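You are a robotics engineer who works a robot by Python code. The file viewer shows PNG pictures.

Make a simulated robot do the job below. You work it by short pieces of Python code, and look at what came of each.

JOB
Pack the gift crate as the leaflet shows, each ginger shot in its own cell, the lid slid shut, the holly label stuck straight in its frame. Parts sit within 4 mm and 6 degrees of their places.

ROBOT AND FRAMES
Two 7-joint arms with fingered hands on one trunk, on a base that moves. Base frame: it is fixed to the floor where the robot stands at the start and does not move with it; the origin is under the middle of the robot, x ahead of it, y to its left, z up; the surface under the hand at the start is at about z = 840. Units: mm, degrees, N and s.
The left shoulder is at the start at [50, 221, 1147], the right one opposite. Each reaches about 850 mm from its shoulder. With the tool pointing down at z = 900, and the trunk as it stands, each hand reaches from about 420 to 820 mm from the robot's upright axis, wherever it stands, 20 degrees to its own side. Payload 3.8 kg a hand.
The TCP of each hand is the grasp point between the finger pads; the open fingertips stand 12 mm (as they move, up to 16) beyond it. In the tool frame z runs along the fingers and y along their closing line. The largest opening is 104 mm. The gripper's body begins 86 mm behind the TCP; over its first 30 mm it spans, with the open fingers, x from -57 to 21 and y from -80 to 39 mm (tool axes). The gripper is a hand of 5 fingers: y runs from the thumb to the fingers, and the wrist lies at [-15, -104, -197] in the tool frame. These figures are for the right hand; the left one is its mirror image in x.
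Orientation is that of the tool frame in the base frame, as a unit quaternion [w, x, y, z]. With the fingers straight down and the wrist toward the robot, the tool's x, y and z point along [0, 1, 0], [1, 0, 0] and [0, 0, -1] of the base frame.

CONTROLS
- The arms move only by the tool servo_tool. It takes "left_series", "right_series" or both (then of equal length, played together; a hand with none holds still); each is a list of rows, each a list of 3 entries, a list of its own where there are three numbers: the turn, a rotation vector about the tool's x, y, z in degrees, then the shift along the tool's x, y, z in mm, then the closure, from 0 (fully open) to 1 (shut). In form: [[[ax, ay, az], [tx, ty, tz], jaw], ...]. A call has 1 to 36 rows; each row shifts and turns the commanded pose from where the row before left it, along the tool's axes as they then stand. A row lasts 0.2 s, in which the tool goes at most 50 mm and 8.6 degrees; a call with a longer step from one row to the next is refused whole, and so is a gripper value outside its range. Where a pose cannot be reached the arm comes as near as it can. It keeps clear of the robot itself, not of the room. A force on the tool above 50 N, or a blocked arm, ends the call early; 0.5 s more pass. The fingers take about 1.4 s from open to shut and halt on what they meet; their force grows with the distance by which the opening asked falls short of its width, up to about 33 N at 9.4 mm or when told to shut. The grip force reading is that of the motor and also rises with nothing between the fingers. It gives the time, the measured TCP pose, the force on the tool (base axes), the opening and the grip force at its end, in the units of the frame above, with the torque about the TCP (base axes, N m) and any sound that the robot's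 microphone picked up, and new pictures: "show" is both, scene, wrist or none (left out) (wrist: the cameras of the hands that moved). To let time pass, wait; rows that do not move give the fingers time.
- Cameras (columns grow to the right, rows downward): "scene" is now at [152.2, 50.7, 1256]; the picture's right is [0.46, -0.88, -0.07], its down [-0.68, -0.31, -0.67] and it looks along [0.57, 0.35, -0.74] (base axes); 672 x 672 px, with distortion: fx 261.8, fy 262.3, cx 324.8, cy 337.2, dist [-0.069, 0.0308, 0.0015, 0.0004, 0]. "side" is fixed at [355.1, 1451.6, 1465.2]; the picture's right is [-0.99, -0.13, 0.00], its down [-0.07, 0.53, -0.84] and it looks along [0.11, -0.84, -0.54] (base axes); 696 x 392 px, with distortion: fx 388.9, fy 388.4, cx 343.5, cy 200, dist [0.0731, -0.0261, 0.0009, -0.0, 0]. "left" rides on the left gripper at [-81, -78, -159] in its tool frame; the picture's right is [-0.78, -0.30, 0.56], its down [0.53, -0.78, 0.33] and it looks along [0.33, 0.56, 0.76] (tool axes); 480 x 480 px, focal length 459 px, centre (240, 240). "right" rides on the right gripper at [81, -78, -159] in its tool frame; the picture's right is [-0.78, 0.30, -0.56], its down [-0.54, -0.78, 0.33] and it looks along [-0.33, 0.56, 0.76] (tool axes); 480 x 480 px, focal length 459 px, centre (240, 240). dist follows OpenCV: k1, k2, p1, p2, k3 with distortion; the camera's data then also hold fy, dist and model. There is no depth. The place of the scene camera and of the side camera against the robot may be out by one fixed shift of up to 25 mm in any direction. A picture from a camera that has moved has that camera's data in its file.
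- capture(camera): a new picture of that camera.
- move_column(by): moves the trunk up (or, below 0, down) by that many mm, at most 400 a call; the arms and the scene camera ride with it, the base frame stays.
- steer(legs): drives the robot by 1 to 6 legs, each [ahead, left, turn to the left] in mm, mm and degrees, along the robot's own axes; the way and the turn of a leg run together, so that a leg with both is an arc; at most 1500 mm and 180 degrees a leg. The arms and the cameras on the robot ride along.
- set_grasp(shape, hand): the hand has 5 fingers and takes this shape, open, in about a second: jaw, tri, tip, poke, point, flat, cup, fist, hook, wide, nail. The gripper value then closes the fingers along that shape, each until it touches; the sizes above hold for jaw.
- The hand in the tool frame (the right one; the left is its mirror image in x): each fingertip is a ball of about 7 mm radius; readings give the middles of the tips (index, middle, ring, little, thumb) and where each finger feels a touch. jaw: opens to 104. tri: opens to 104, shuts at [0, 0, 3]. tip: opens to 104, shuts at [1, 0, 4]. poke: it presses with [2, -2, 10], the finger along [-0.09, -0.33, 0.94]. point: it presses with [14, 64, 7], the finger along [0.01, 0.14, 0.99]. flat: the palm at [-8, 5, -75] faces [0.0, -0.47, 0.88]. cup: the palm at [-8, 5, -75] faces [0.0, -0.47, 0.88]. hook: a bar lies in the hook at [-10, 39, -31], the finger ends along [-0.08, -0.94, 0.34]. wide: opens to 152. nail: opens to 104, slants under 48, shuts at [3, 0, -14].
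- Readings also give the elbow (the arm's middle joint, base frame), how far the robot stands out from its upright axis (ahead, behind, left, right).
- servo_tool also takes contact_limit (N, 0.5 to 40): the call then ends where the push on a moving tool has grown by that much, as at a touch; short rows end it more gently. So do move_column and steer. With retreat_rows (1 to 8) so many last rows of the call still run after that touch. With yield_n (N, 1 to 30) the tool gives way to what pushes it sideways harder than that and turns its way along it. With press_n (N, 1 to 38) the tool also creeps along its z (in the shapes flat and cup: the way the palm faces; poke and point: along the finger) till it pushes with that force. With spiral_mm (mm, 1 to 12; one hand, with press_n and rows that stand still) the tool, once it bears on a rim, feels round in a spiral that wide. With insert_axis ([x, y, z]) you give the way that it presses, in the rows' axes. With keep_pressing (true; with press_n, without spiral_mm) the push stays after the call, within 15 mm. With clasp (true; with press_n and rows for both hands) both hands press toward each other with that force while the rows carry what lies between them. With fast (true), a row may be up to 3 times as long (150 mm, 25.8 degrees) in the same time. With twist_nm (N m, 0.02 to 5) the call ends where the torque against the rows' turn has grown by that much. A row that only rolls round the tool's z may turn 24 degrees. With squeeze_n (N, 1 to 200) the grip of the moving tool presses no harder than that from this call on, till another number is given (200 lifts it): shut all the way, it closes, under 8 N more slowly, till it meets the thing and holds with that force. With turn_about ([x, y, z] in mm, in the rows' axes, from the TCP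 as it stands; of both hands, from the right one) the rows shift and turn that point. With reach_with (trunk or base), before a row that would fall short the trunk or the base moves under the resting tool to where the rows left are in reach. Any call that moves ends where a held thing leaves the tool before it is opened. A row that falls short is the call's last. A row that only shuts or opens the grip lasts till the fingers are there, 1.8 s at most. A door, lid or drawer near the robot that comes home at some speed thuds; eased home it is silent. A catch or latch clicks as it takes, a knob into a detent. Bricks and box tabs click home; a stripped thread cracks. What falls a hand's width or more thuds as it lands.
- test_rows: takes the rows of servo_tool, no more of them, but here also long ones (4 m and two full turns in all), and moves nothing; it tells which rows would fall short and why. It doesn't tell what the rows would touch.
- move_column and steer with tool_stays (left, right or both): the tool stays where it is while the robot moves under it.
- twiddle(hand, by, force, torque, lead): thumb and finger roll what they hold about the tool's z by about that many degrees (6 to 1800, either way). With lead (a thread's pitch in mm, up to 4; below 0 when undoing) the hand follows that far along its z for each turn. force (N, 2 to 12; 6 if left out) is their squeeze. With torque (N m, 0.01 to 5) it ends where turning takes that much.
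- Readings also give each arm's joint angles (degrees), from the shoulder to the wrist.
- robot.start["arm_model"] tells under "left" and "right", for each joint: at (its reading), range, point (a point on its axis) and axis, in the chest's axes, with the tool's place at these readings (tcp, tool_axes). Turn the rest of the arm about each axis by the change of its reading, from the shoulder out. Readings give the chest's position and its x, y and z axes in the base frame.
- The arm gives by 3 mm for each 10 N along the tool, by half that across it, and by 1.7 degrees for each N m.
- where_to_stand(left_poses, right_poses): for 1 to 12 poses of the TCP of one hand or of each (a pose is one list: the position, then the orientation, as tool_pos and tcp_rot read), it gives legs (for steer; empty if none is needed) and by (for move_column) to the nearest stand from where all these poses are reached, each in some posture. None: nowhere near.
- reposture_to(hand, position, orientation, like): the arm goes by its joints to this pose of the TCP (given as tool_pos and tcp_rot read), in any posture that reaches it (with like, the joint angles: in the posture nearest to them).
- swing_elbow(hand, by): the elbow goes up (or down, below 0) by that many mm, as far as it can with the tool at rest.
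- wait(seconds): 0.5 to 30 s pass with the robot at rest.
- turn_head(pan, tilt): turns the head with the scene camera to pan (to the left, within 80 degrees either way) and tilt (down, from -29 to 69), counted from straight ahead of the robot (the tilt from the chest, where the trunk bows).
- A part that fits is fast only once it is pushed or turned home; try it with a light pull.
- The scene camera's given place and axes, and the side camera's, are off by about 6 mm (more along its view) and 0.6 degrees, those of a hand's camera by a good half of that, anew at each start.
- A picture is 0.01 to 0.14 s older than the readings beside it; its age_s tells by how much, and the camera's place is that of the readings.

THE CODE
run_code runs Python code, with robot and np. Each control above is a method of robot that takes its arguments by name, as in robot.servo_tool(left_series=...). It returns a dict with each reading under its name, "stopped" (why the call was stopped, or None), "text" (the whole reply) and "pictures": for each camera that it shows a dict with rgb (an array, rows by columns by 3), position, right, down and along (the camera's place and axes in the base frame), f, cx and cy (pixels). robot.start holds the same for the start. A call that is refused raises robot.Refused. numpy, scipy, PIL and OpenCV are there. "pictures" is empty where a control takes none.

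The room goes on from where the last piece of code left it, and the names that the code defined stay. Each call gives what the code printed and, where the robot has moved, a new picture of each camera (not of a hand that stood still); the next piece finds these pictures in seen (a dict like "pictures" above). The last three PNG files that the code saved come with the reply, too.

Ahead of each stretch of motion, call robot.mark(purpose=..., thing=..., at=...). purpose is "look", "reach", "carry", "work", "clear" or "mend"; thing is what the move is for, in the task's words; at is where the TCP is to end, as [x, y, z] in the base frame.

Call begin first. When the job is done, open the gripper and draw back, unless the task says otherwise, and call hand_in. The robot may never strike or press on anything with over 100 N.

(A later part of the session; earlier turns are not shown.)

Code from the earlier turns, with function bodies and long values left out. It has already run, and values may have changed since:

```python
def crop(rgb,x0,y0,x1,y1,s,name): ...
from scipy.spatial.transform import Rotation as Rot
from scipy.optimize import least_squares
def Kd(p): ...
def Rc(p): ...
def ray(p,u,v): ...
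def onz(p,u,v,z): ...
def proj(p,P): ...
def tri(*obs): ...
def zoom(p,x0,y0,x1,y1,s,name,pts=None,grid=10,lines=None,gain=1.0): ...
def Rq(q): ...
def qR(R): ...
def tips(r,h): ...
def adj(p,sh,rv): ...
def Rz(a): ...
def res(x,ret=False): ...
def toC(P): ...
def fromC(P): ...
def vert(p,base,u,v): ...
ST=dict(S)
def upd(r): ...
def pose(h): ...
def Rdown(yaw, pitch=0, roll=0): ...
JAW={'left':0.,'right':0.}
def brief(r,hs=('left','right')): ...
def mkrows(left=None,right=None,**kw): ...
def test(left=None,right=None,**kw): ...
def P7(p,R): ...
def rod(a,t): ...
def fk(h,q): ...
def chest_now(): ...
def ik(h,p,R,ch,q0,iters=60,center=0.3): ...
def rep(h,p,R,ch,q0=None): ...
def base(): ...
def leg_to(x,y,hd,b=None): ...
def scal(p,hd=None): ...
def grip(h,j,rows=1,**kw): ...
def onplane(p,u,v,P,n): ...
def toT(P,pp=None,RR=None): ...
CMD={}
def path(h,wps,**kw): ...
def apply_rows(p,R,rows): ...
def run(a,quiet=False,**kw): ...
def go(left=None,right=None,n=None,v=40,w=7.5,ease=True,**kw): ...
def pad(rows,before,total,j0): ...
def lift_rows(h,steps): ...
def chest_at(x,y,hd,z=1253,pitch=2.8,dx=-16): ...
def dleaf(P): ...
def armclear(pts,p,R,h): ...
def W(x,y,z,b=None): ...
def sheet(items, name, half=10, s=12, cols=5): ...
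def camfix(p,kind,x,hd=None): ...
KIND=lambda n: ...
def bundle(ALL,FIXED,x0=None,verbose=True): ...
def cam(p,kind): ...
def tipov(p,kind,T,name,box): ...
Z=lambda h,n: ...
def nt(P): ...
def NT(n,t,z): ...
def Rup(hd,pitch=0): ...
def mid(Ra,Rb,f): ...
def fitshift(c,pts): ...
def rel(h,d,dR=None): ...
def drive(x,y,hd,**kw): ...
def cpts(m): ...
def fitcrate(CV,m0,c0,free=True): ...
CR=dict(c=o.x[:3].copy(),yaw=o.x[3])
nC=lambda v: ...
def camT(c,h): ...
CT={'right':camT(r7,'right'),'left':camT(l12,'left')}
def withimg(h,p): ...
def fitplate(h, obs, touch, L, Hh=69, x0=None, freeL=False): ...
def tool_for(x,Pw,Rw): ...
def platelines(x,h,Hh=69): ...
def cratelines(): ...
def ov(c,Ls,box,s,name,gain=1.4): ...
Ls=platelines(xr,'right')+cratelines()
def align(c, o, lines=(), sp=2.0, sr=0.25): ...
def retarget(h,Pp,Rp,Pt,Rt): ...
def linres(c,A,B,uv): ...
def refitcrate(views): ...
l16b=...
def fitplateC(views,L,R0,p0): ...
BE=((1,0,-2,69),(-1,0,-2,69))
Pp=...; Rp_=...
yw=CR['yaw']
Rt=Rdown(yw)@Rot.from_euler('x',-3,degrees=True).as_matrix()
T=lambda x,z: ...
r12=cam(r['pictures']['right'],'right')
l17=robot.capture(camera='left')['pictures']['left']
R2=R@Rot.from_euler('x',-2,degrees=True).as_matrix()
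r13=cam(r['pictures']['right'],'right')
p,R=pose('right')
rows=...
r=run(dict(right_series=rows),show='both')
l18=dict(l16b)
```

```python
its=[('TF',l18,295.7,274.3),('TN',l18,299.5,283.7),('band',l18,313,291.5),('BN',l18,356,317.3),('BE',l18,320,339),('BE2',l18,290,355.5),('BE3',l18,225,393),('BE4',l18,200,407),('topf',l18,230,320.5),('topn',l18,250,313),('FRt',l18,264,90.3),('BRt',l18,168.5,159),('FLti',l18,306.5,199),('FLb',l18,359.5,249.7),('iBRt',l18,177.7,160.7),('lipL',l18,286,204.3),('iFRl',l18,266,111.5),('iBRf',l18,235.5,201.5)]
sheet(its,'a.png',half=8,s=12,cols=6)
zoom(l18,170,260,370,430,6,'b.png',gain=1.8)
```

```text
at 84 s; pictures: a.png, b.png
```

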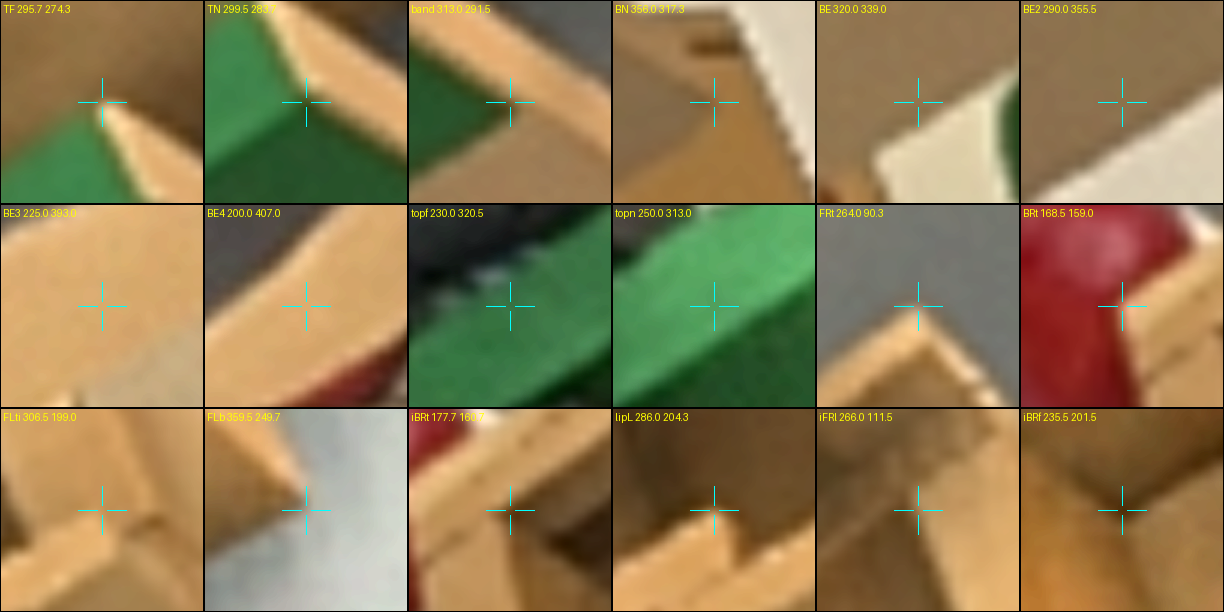

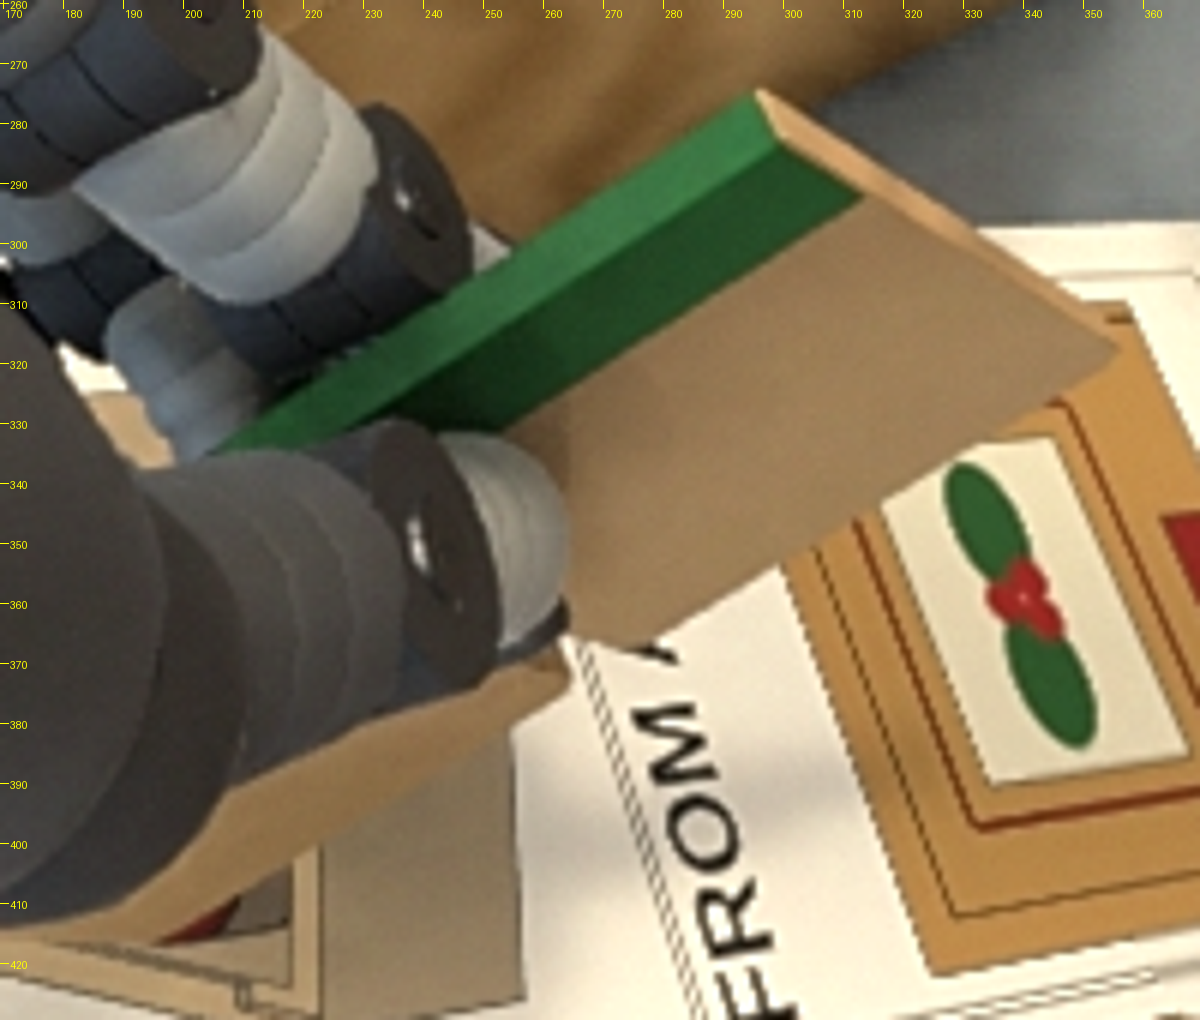

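```python
l18b,=refitcrate([(l18,dict(FRt=(264,90.5),BRt=(168.3,159),FLti=(306.3,199.5),FLb=(359.5,249.7),iBRt=(177.3,160.7),lipL=(286.3,204.3),iFRl=(265.7,111.3),iBRf=(235.5,201.7)),[],.3,.03)])
def fitplateT(h,obs,lines,touch,L):
    c=CT[h]
    def f(z):
        R=Rot.from_rotvec(np.radians(z[3:6])).as_matrix(); Wp=lambda q:R@np.array((q[0]*L/2+q[1],q[2],q[3]))+z[:3]
        e=list(((proj(c,[Wp(q) for q,uv in obs])-np.array([uv for _,uv in obs]))/0.7).ravel())
        e+=[linres(c,Wp(a),Wp(b),uv)/.7 for a,b,uv in lines]
        for t,s in touch: e.append((((np.array(t)-z[:3])@R)[1]-s*2)/1.0)
        return np.array(e)
    o=least_squares(f,[17,0,-12,0,0,0],loss='soft_l1'); print('plate',o.x,'res',o.fun); return np.r_[o.x,L]
TE=((1,0,2,0),(-1,0,2,0))
xg=fitplateT('left',[((-1,0,2,0),(295.7,274.1)),((-1,0,-2,0),(299.7,283)),((-1,.3,-2,12),(313.3,292.2)),((-1,0,-2,67),(356,317)),((0,-5.3,-2,69),(275,367.7)),((0,2.3,-2,66),(264.7,373.5))],
  [(*BE,(316.3,343)),(*BE,(299.3,353.5)),(*BE,(254.5,381)),(*BE,(221,400.5)),(*BE,(197,416)),(*TE,(210,330.5)),(*TE,(243,308.5))],[([-6,0.3,4.8],1),([10.5,-0.9,2.8],1),([27,-1.8,0.3],1),([0.2,-4.4,3.8],-1)],105.4)
pg,Rg=tool_for(xg,fromC([0,0,120+12+69]),Rdown(CR['yaw']-90)); print(pg,toC(pg),Rg[:,2].round(3).tolist(),np.degrees(np.arctan2(Rg[1,1],Rg[0,1])))
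wp=[(pg+[-15,45,55],Rg),(pg,Rg)]
t=test(left=wp+[(pg-[0,0,125],Rg)],v=30)
q=np.array(ST['left_joint angles']); ch=chest_now()
for p in (pg,pg-[0,0,123]):
    q,e,mg,pts=ik('left',p,Rg,ch,q,center=0.05); print(q,pts[3],pts[5],armclear(pts,p,Rg,'left'))
```

```text
crate [481.7 -15.3  12.3] cams [[-0.0, -0.0, -0.01, -0.0, 0.0, 0.0]] res [ 0.1  0.1  0.6 -0.3 -0.6 -1.7  0.7  0.5 -0.2 -0.1 -0.3 -0.   0.3  0.5 -0.2  0.4 -0.  -0.  -0.  -0.1  0.1  0. ]
plate [ 13.6  -4.3 -17.3  -2.7   2.6  -3.3] res [-0.3  0.   0.7 -0.1 -1.9 -1.5 -0.4  1.5  4.4 -1.6 -1.7 -0.4 -0.5 -0.3  0.2 -0.7  0.5 -0.3 -0.5  0.4  0.3  0.4  0.1]
[ 468.   -21.  1025.3] [-14.6  -2.7 184.2] [-0.054, 0.037, -0.998] -81.05509395782305
every row is in reach
left fingertips at the last pose, as now bent (base frame): [[462.0, -27.0, 897.0], [479.0, -25.0, 898.0], [495.0, -22.0, 900.0], [511.0, -18.0, 912.0], [466.0, -12.0, 898.0]]
[ 68.   18.6 -51.7  67.8  84.6 -86.5 -49.9] [ 181.1  200.3 1151.6] [ 477.2   77.1 1226.2] (152, 137, 216)
[ 60.3  17.  -57.1  59.6  83.4 -75.2 -60. ] [ 167.4  188.3 1113.4] [ 477.2   77.1 1103.2] (79, 79, 157)
at 84 s; pictures: scene, side
```

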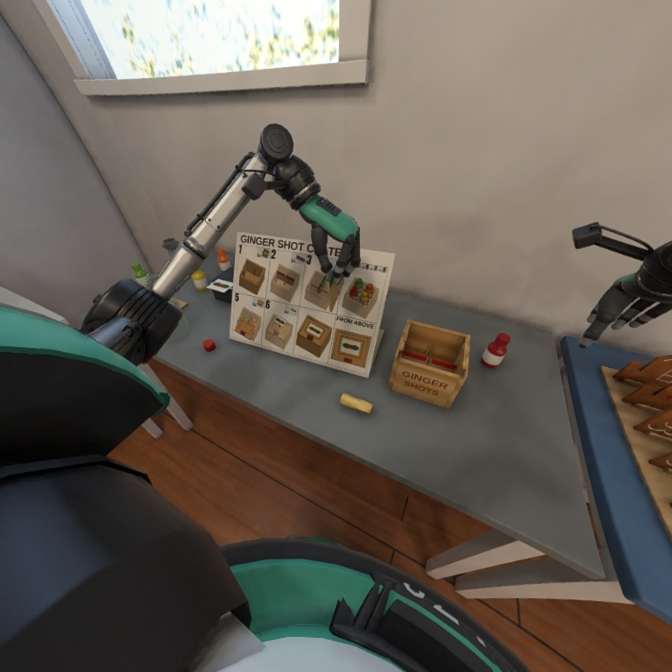

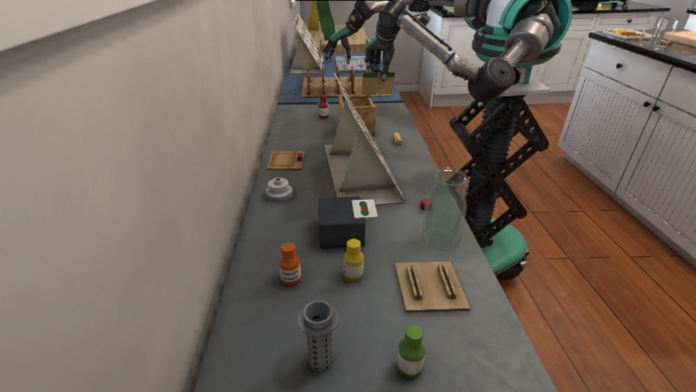

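```python
robot.mark(purpose='carry',thing='green divider',at=list(map(float,pg-[0,0,122])))
ph=pg+nC([-2.5,0,-4])
r=go(left=[(ph+[-15,45,55],Rg),(ph,Rg)],v=28,show='both')
l19=cam(r['pictures']['left'],'left'); sc7=cam(r['pictures']['scene'],'scene'); sd7=cam(r['pictures']['side'],'side')
Ls=platelines(xg,'left')+cratelines()
ov(l19,Ls,(130,170,470,480),3.5,'a.png',1.8); ov(sc7,Ls,(370,280,490,415),8,'c.png'); ov(sd7,Ls,(325,55,395,140),10,'b.png',1.6)
```

```text
t 86.5 stopped None base [-60.5, -132.0, 8.9] chest [-73.7, -137.0, 1255.1]
left [467.0, -22.5, 1021.2] yaw -81.1 z [-0.053, 0.04, -0.998] F [-0.8, -0.1, -0.2] w 0.0 g 8.0 q [63.5, 14.8, -43.2, 68.0, 76.4, -90.9, -50.3] el [176.6, 183.0, 1133.3]
   left_touch [[-6.1, -0.3, 4.8], [10.8, -0.8, 3.3], [27.4, -1.7, 1.2], None, [-0.3, -4.0, 4.4]]
   left joints allow a turn about the tool's z of [40.0, -190.0]
Traceback (most recent call last):
  File "code56", line 5, in <module>
    l19=cam(r['pictures']['left'],'left'); sc7=cam(r['pictures']['scene'],'scene'); sd7=cam(r['pictures']['side'],'side')
                                                                                            ~~~~~~~~~~~~~^^^^^^^^
KeyError: 'side'
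at 86 s; pictures: scene, left, side
```

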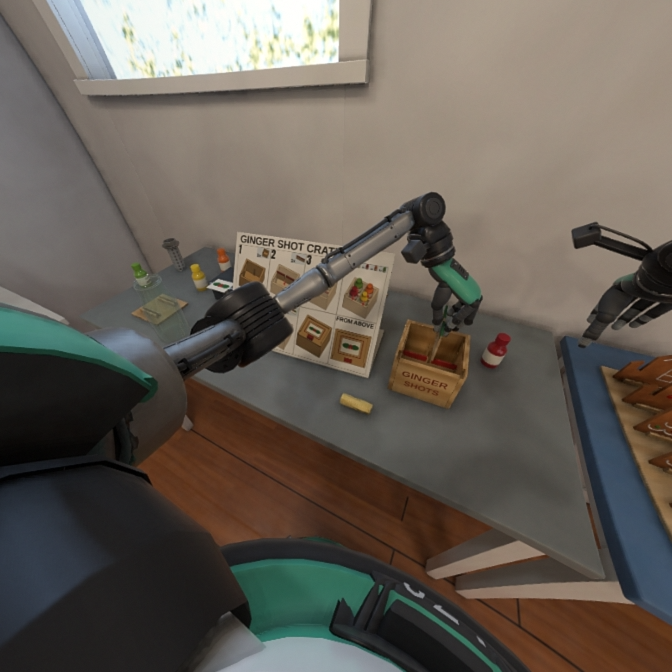

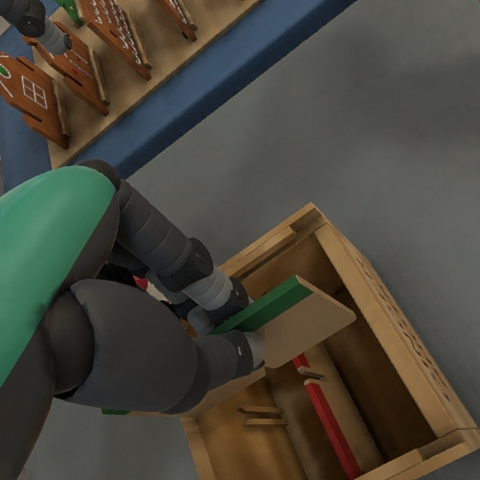

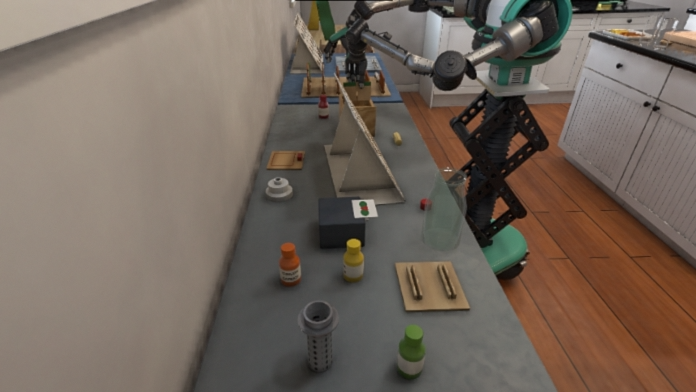

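```python
def cap(k): return cam(robot.capture(camera=k)['pictures'][k],k)
l19=cap('left'); sc7=cap('scene'); sd7=cap('side')
Ls=platelines(xg,'left')+cratelines()
ov(l19,Ls,(90,190,480,480),3.2,'a.png',1.8); ov(sc7,Ls,(370,280,490,415),8,'c.png'); zoom(l19,90,330,310,480,5.5,'b.png',gain=2)
```

```text
at 86 s; pictures: a.png, c.png, b.png
```

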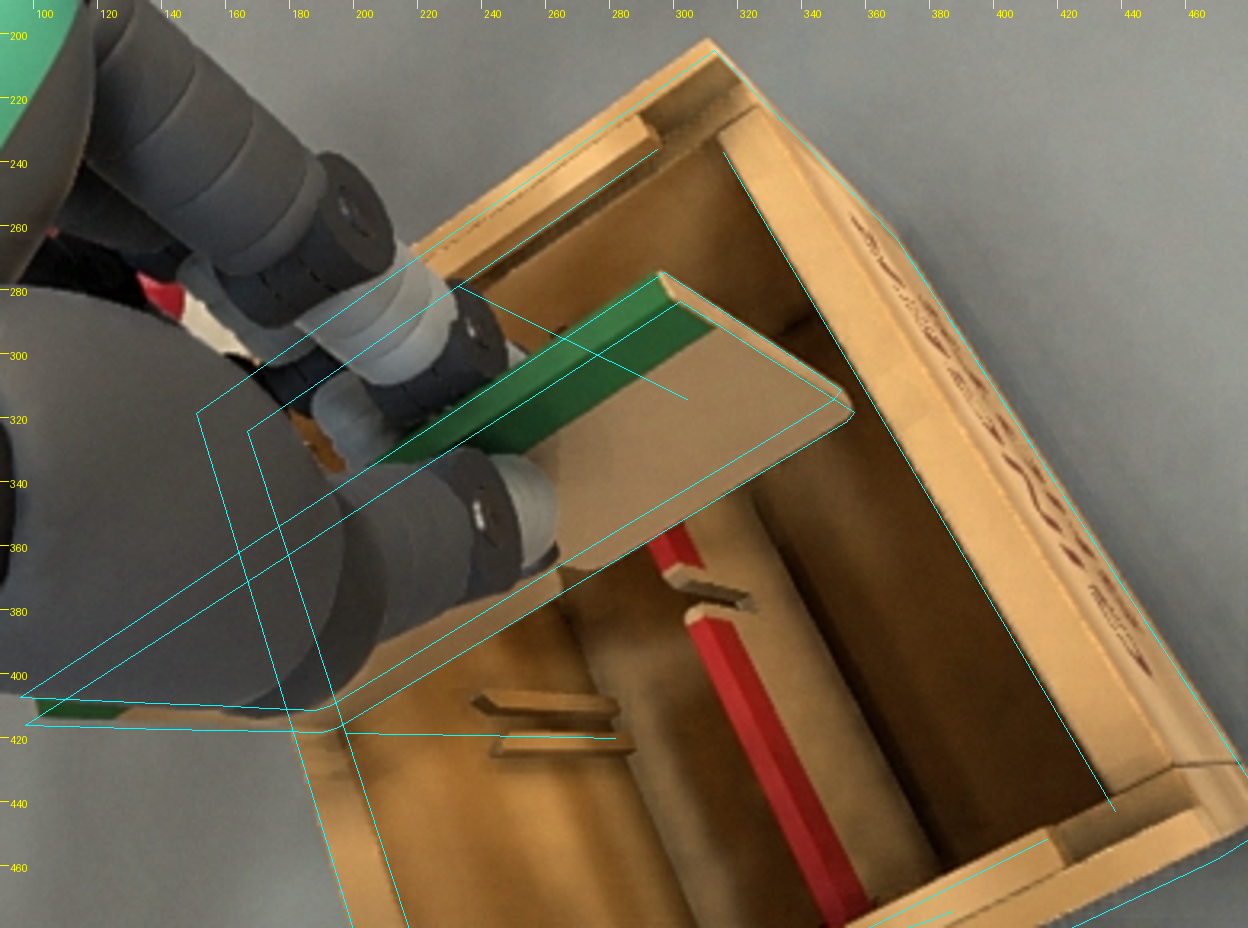

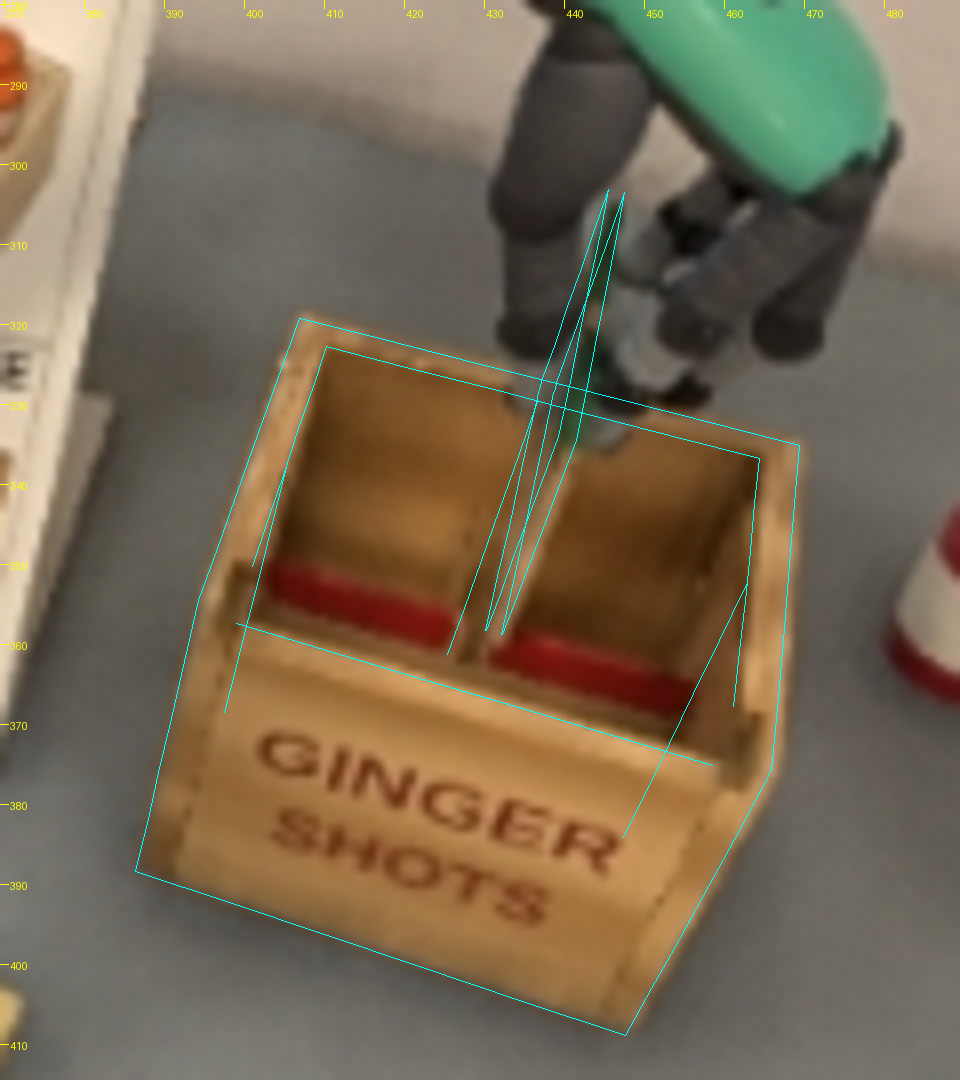

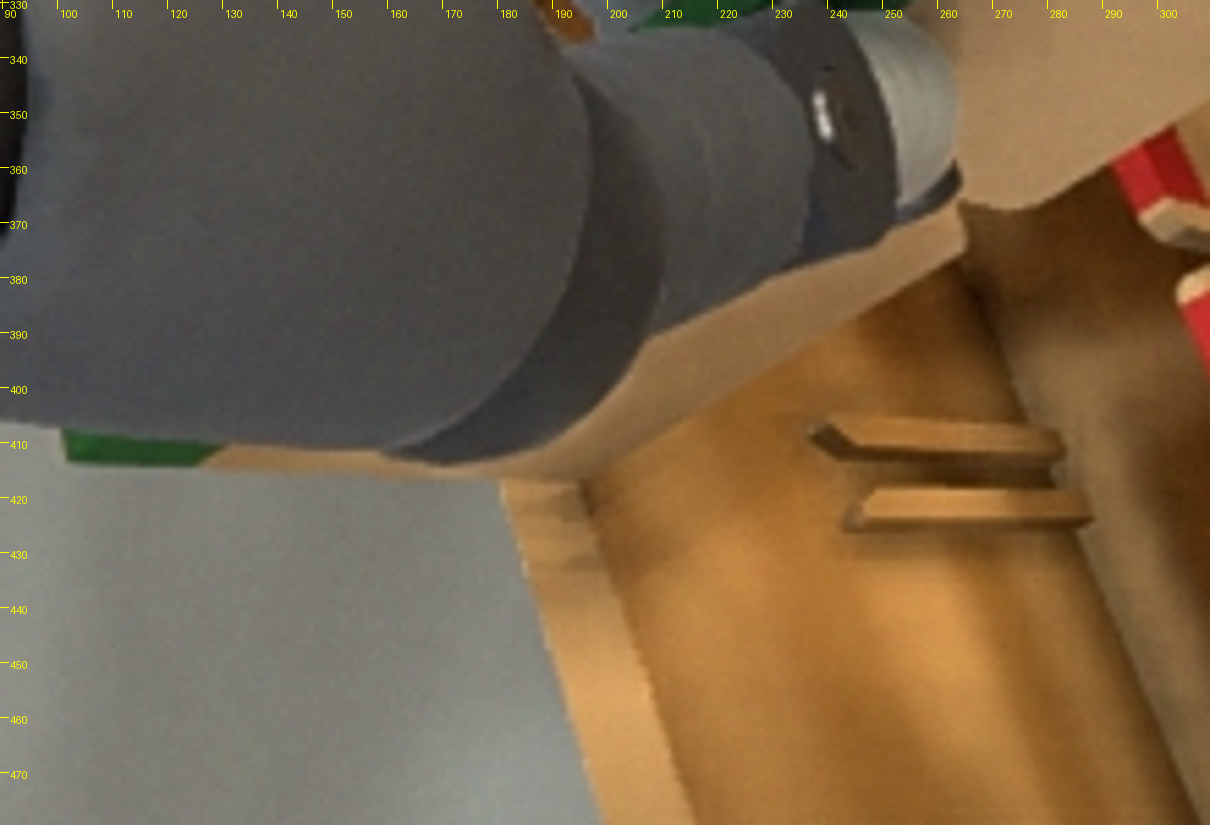

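```python
l19a=align(l19,dict(FRt=(311,201.5),lipRo=(289.7,224.3),iFRl=(314.3,233),ledR=(327.5,222.5),lipL=(416.7,447.7),lipLo=(421.5,461)),[('iBRt','iBLt',(195,418)),('iBRt','iBLt',(215,478)),('BRt','BLt',(180.5,418)),('BRt','BLt',(198.5,478)),('iFRl','iFLl',(436,436)),('BRt','FRt',(218,266))])
gobs=[((-1,0,2,0),(295.7,274.1)),((-1,0,-2,0),(299.7,283)),((-1,.3,-2,12),(313.3,292.2)),((-1,0,-2,67.3),(356,317)),((1,-.3,-2,0),(101.5,413.5)),((1,-.3,-2,12),(125.5,414.7)),((1,0,-2,67.3),(193,417.2))]
glin=[(*BE,(316.3,343)),(*BE,(299.3,353.5)),(*BE,(280,365)),(*BE,(254.5,381.3)),(*BE,(221,400.5)),(*BE,(200,414)),(*TE,(210,330.5)),(*TE,(243,308.5))]
for L in (104,105.4):
    Pg,Rgp=fitplateC([(l19a,gobs,glin)],L,Rdown(CR['yaw']-90),[0,0,197])
    p,R=pose('left'); l19T=camT(l19,'left')
    # same pose in the tool frame, to compare with the finger touches
    Rr=Rc(CT['left'])@Rc(l19a).T@Rgp; Pr=CT['left']['position']+Rc(CT['left'])@Rc(l19a).T@(Pg-l19a['position']); print('in hand',Pr,np.degrees(Rot.from_matrix(Rr).as_rotvec()))
for n,uv in dict(slotA=(299,367.5),slotB=(306,381)).items(): print(n,toC(onz(l19a,*uv,CR['c'][2]+78.5)))
print('back guide',toC(onplane(l19a,262,415.5,fromC([50,0,0]),nC([1,0,0]))))
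```

```text
align [1.39, 1.91, -1.84, 0.13, 0.12, -0.25] res [ 1.6  0.4  1.1  3.1  0.6  1.5 -3.9 -7.6 -1.4  1.4  1.7 -1.1  2.   0.8 -1.  -0.9 -1.6 -1.9]
plate in crate [ -0.2  -0.7 193.6   0.2  -0.5  -0.2] res [-0.2 -0.   0.8 -0.3 -1.8 -1.8 -0.1  0.9  0.2  0.4 -5.5 -0.5  0.8 -0.7 -0.1  0.1 -0.2  0.7 -0.8  0.1 -0.8 -0.8]
corners [array([ 51.8,  -0.5, 193.1]), array([-52.2,  -0.9, 194.1]), array([ 51.2,  -0.2, 124.2]), array([-52.8,  -0.7, 125.1])]
in hand [ 13.2  -3.9 -16.1] [-2.7  2.5 -3.5]
plate in crate [  0.9  -1.6 191.7   0.4  -0.7  -0.2] res [-0.2  0.1  0.6 -0.3 -2.  -1.9  0.1  0.7  0.4  0.3 -5.5 -0.5  0.3 -0.4 -0.   0.1 -0.2  0.7 -0.8  0.1 -1.  -0.9]
corners [array([ 53.6,  -1.4, 191.1]), array([-51.7,  -1.7, 192.4]), array([ 52.7,  -0.9, 122.1]), array([-52.7,  -1.2, 123.4])]
in hand [ 14.5  -3.  -14.4] [-2.5  2.3 -3.4]
slotA [ 0.1 -5.9 78.5]
slotB [-0.2  3.2 78.5]
back guide [50.  -0.  45.3]
at 86 s; pictures: none, as the robot has not moved
```

```python
l19a=align(l19,dict(FRt=(311,201.5),lipRo=(289.7,224.3),iFRl=(314.3,233),lipL=(416.7,447.7),lipLo=(421.5,461)),[('iBRt','iBLt',(195,418)),('iBRt','iBLt',(215,478)),('BRt','BLt',(180.5,418)),('BRt','BLt',(198.5,478)),('iFRl','iFLl',(436,436)),('BRt','FRt',(218,266))])
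gobs=[((-1,0,2,0),(295.7,274.1)),((-1,0,-2,0),(299.7,283)),((-1,.3,-2,13.5),(313.3,292.2)),((-1,0,-2,67.3),(356,317)),((1,-.3,-2,0),(101.5,413.5)),((1,-.3,-2,13.5),(125.5,414.7)),((1,0,-2,67.3),(193,417.2))]
Pg,Rgp=fitplateC([(l19a,gobs,glin)],105.2,Rdown(CR['yaw']-90),[0,0,197])
def retarget(h,Pp,Rp,Pt,Rt):
    p,R=CMD.get(h,pose(h)); p0,R0=pose(h); dR=Rt@Rp.T; return Pt+dR@(p0-Pp)+(p-p0),dR@R
Rt=Rdown(CR['yaw']-90)
T=lambda x,z:retarget('left',Pg,Rgp,fromC([x,0,z]),Rt)
r=go(left=[T(-2,toC(Pg)[2]-1),T(-2,183),T(0.6,180),T(0.6,168),T(0.3,152)],v=3.5,ease=False,contact_limit=3.5,show='both')
print(toC(pose('left')[0]))
l20=cap('left'); zoom(l20,90,130,480,480,3,'a.png',gain=2,grid=20)
```

```text
align [0.62, 0.95, -2.74, -0.13, 0.02, -0.01] res [ 0.4 -1.4 -0.1  1.6 -0.3 -0.2 -1.4  1.   1.8 -1.5  1.7  0.8 -1.3 -0.9 -1.  -0.4]
plate in crate [  0.7  -1.8 191.3   0.7  -0.4  -0.2] res [-0.6 -0.   0.3 -0.4 -0.1 -0.7 -0.   0.7  0.3  0.2 -2.2 -0.4  0.4 -0.4  0.   0.2 -0.2  0.7 -0.8  0.  -0.8 -0.7]
corners [array([ 53.3,  -1.6, 190.8]), array([-51.9,  -1.9, 191.7]), array([ 52.7,  -0.8, 121.9]), array([-52.5,  -1.1, 122.7])]
t 88.7 stopped stopped in row 9 (left hand): the force on the tool changed by as much as was asked; the commanded pose now lies on the row's line, as far along as the tool got base [-60.5, -132.0, 8.9] chest [-73.7, -137.0, 1255.1]
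left [465.0, -21.5, 1003.9] yaw -81.0 z [-0.047, 0.03, -0.998] F [0.0, 0.2, -0.1] w 0.0 g 7.8 q [61.4, 15.5, -43.1, 68.6, 76.1, -89.2, -51.8] el [174.8, 190.4, 1121.9]
   left_touch [[-6.7, 0.3, 4.7], [10.5, -0.6, 2.1], [27.2, -2.3, 0.4], None, [0.1, -3.2, 2.7]]
   left joints allow a turn about the tool's z of [40.0, -130.0]
   stopped in row 9 (left hand) the force on the tool changed by as much as was asked; the commanded pose now lies on the row's line, as far along as the tool got
[-17.6  -2.5 162.8]
at 89 s; pictures: scene, left, side, a.png
```

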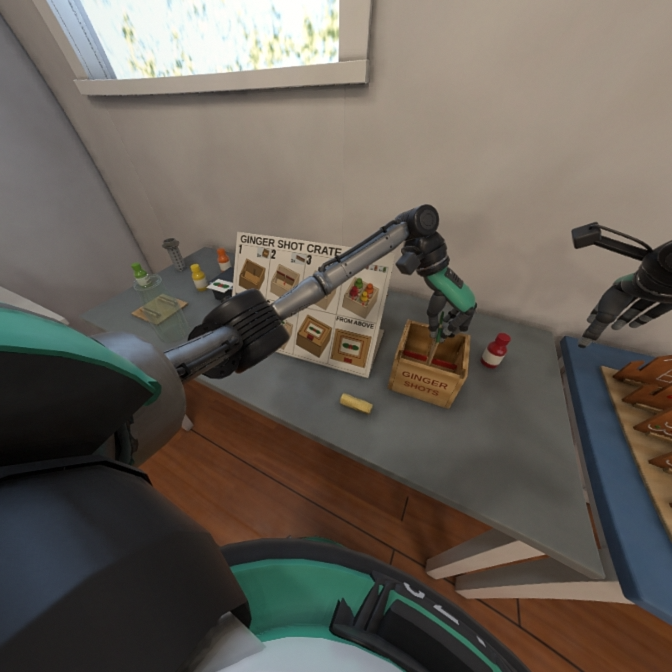

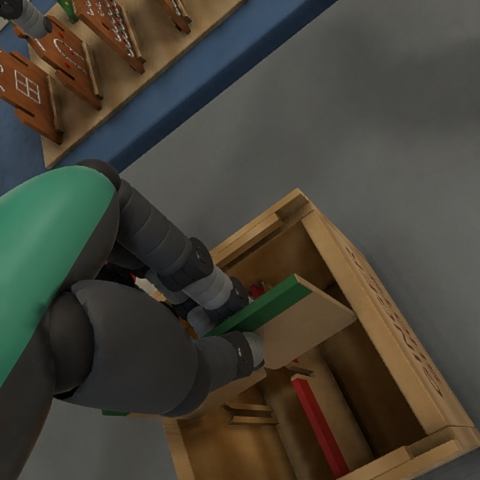

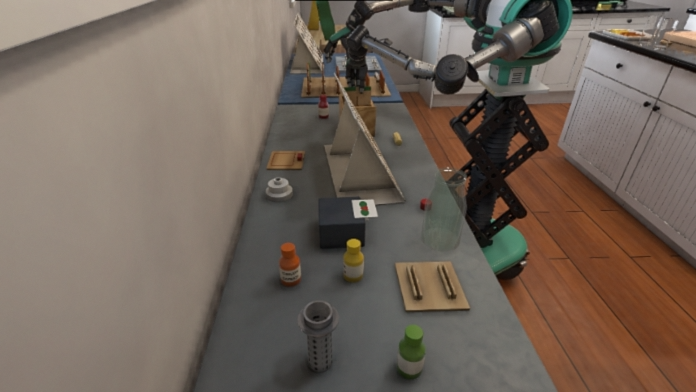

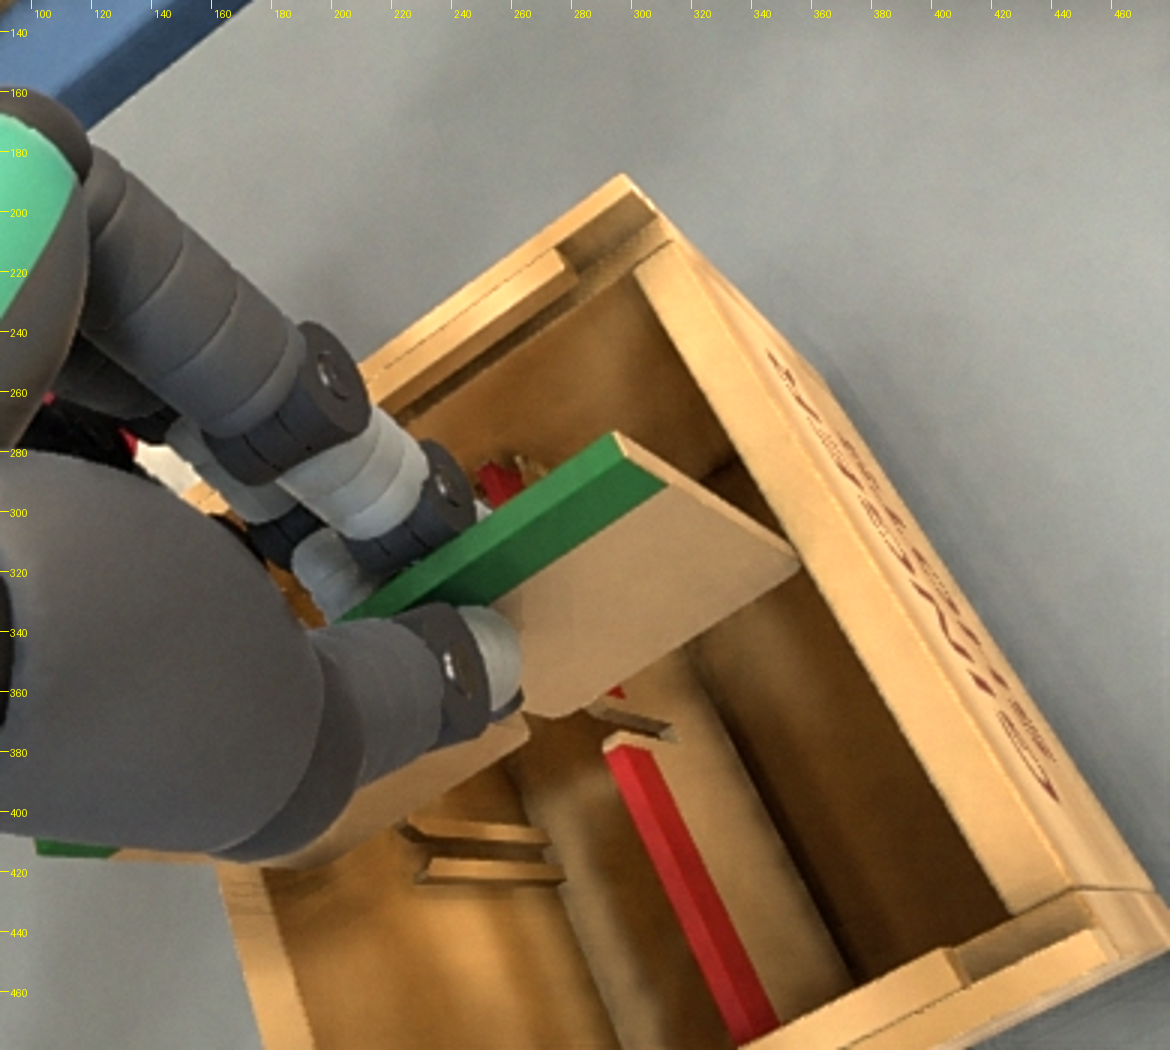

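```python
p,R=pose('left')
rows=path('left',[(p+nC([2.4,0,1.0]),R)],n=1)+Z('left',1)+path('left',[(p+nC([2.4,0,-8]),R),(p+nC([2.0,0,-22]),R)],v=4,ease=False,start=(p+nC([2.4,0,1.0]),R))
r=run(dict(left_series=rows),contact_limit=3.5,show='both')
print(toC(pose('left')[0]))
l21=cap('left'); zoom(l21,90,130,480,480,3,'a.png',gain=2,grid=20)
```

```text
t 90.8 stopped None base [-60.5, -132.0, 8.9] chest [-73.6, -137.1, 1255.1]
left [466.5, -20.8, 983.7] yaw -81.0 z [-0.047, 0.03, -0.998] F [0.9, -0.1, 0.4] w 0.0 g 8.3 q [59.7, 15.3, -43.5, 67.6, 75.3, -87.5, -53.5] el [169.8, 188.4, 1114.7]
   left_touch [[-6.7, 0.4, 5.9], [10.2, -1.7, 3.5], [26.5, -1.6, 0.1], None, [-0.2, -3.8, 3.9]]
   left joints allow a turn about the tool's z of [40.0, -190.0]
[-16.   -2.1 142.6]
at 91 s; pictures: scene, left, side, a.png
```

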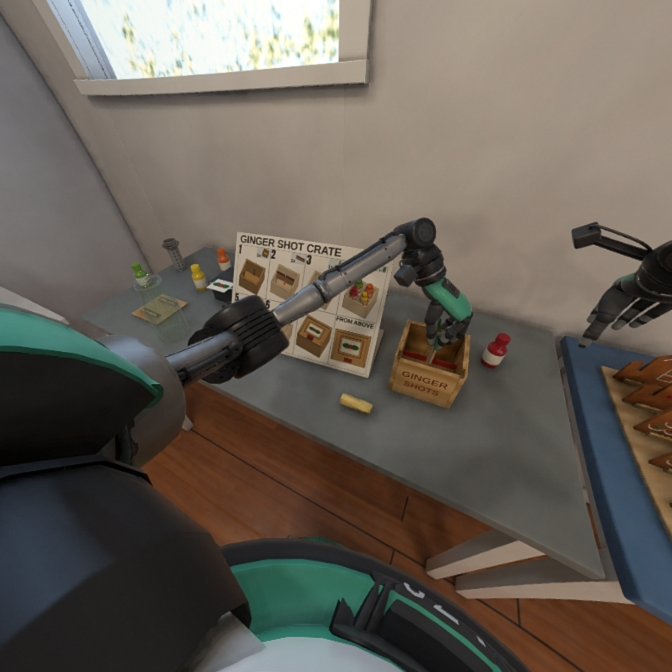

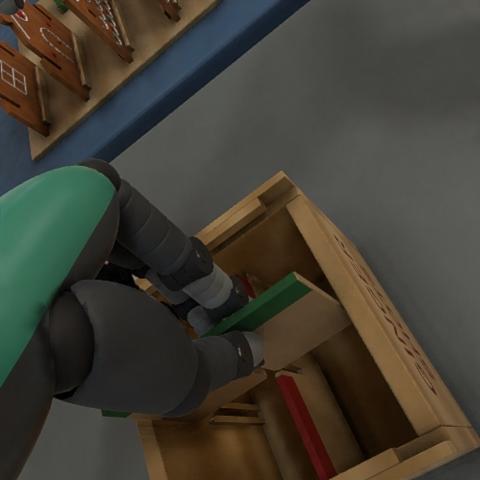

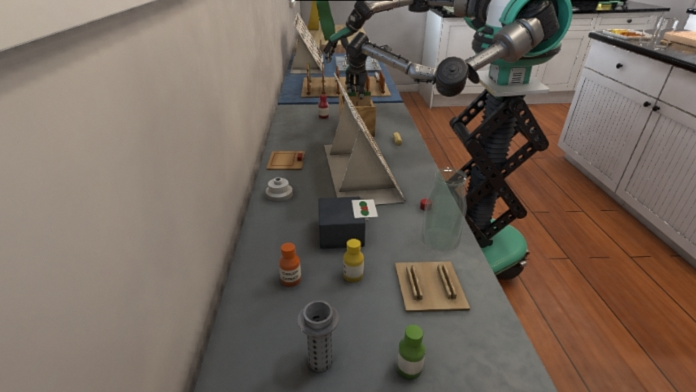

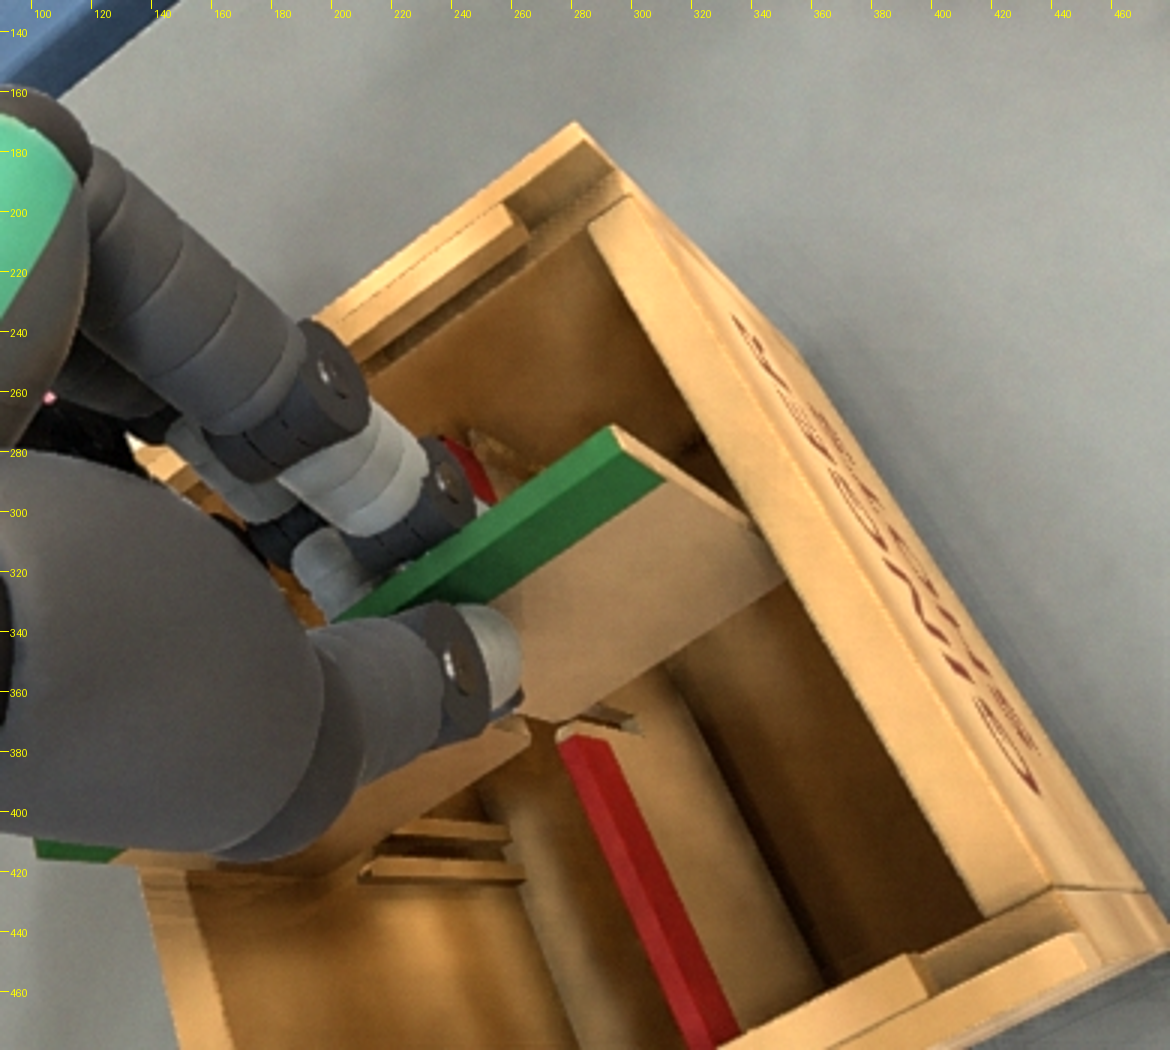

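```python
its=[('FRt',l21,281,170),('lipRo',l21,257,196),('iFRl',l21,285.3,204.5),('lipL',l21,392.5,447.5),('lipLo',l21,398.5,462.5),('iB',l21,151.5,421),('iB2',l21,167,478),('oB',l21,135,419),('oB2',l21,148.5,478),('iF',l21,418,435),('TF',l21,294,271),('TN',l21,298.5,280.5),('band',l21,311,290),('Tfar',l21,101.5,415.3),('Bfar',l21,196,421.5),('BE',l21,351,323),('BE',l21,282,366.5),('BE',l21,215,410)]
sheet(its,'a.png',half=8,s=12,cols=6)
l21a=align(l21,dict(FRt=(281,170),lipRo=(257,196),iFRl=(285.3,204.5),lipL=(392.5,447.5),lipLo=(398.5,462.5)),[('iBRt','iBLt',(151.5,421)),('iBRt','iBLt',(167,478)),('BRt','BLt',(135,419)),('BRt','BLt',(148.5,478)),('iFRl','iFLl',(418,435))])
Pg,Rgp=fitplateC([(l21a,[((-1,0,2,0),(294,271)),((-1,0,-2,0),(298.5,280.5)),((-1,.3,-2,13.5),(311,290)),((1,-.3,-2,0),(101.5,415.3)),((1,0,-2,67.3),(196,421.5))],[(*BE,(351,323)),(*BE,(282,366.5)),(*BE,(215,410))])],105.2,Rdown(CR['yaw']-90),[0,0,153])
print('red slot left side',toC(onz(l21a,277.5,375,CR['c'][2]+78.5)),'guide',toC(onplane(l21a,240,413,fromC([50,0,0]),nC([1,0,0]))))
```

```text
align [0.08, 0.15, -1.28, -0.24, -0.05, 0.26] res [ 0.2 -2.5  0.2  1.   0.8  2.4 -1.1  0.4  1.4 -1.2  0.8  0.  -1.4 -0.2 -0.7]
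plate in crate [  0.2   0.5 153.2   1.5  -0.2  -1.2] res [-0.7  0.7 -0.5 -0.8  1.6 -0.4  0.6  0.4 -1.2 -0.5 -0.3 -0.8  0.3]
corners [array([ 52.8,   1.5, 153. ]), array([-52.3,  -0.6, 153.4]), array([52.6,  3.3, 84. ]), array([-52.6,   1.2,  84.4])]
red slot left side [ 0.3  4.6 78.5] guide [50.   0.7 38.5]
at 91 s; pictures: a.png
```

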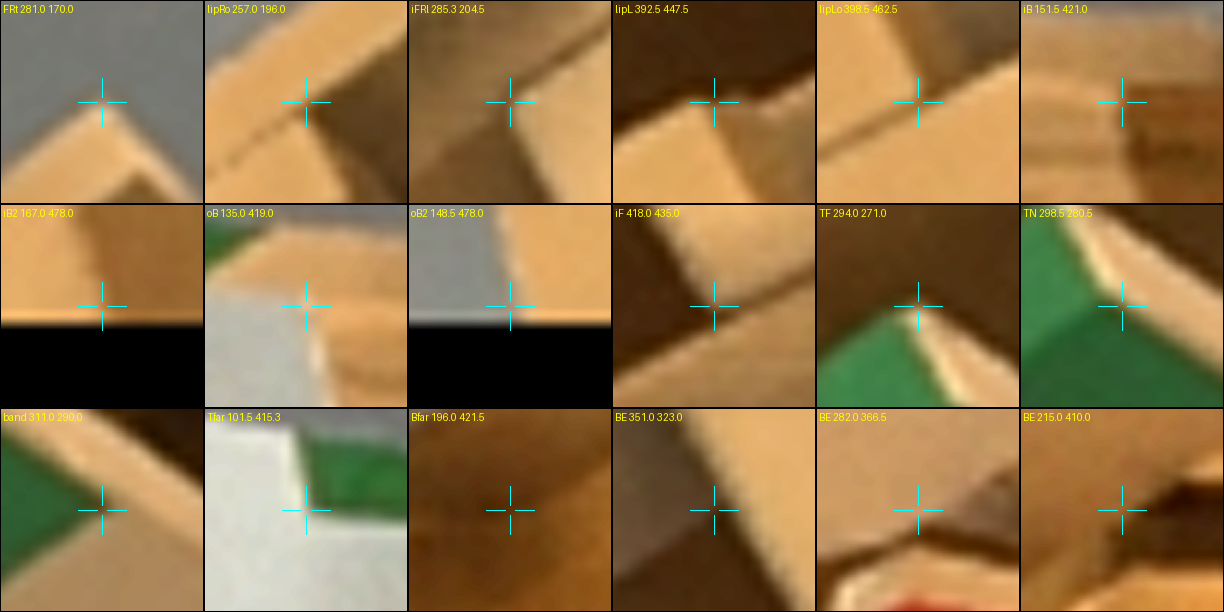

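```python
T=lambda z:retarget('left',Pg,Rgp,fromC([0.2,0.2,z]),Rt)
r=go(left=[T(152),T(140),T(120),T(76)],v=4.5,w=1,ease=False,contact_limit=4,show='both')
print(toC(pose('left')[0]))
l22=cap('left'); zoom(l22,60,60,480,480,2.7,'a.png',gain=2,grid=20)
```

```text
t 94.6 stopped stopped in row 16 (left hand): the force on the tool changed by as much as was asked; the commanded pose now lies on the row's line, as far along as the tool got base [-60.4, -132.0, 8.9] chest [-73.5, -137.0, 1255.1]
left [468.2, -22.2, 927.8] yaw -82.2 z [-0.038, 0.001, -0.999] F [-0.6, 0.4, 1.8] w 0.0 g 7.6 q [55.6, 14.2, -43.8, 63.1, 74.7, -82.7, -60.6] el [161.1, 178.1, 1095.3]
   left_touch [[-6.2, 0.1, 4.3], [11.8, -0.5, 5.8], [26.5, -2.7, 0.7], None, [0.9, -4.4, 3.6]]
   left joints allow a turn about the tool's z of [30.0, -160.0]
   stopped in row 16 (left hand) the force on the tool changed by as much as was asked; the commanded pose now lies on the row's line, as far along as the tool got
[-14.6  -3.9  86.7]
at 95 s; pictures: scene, left, side, a.png
```

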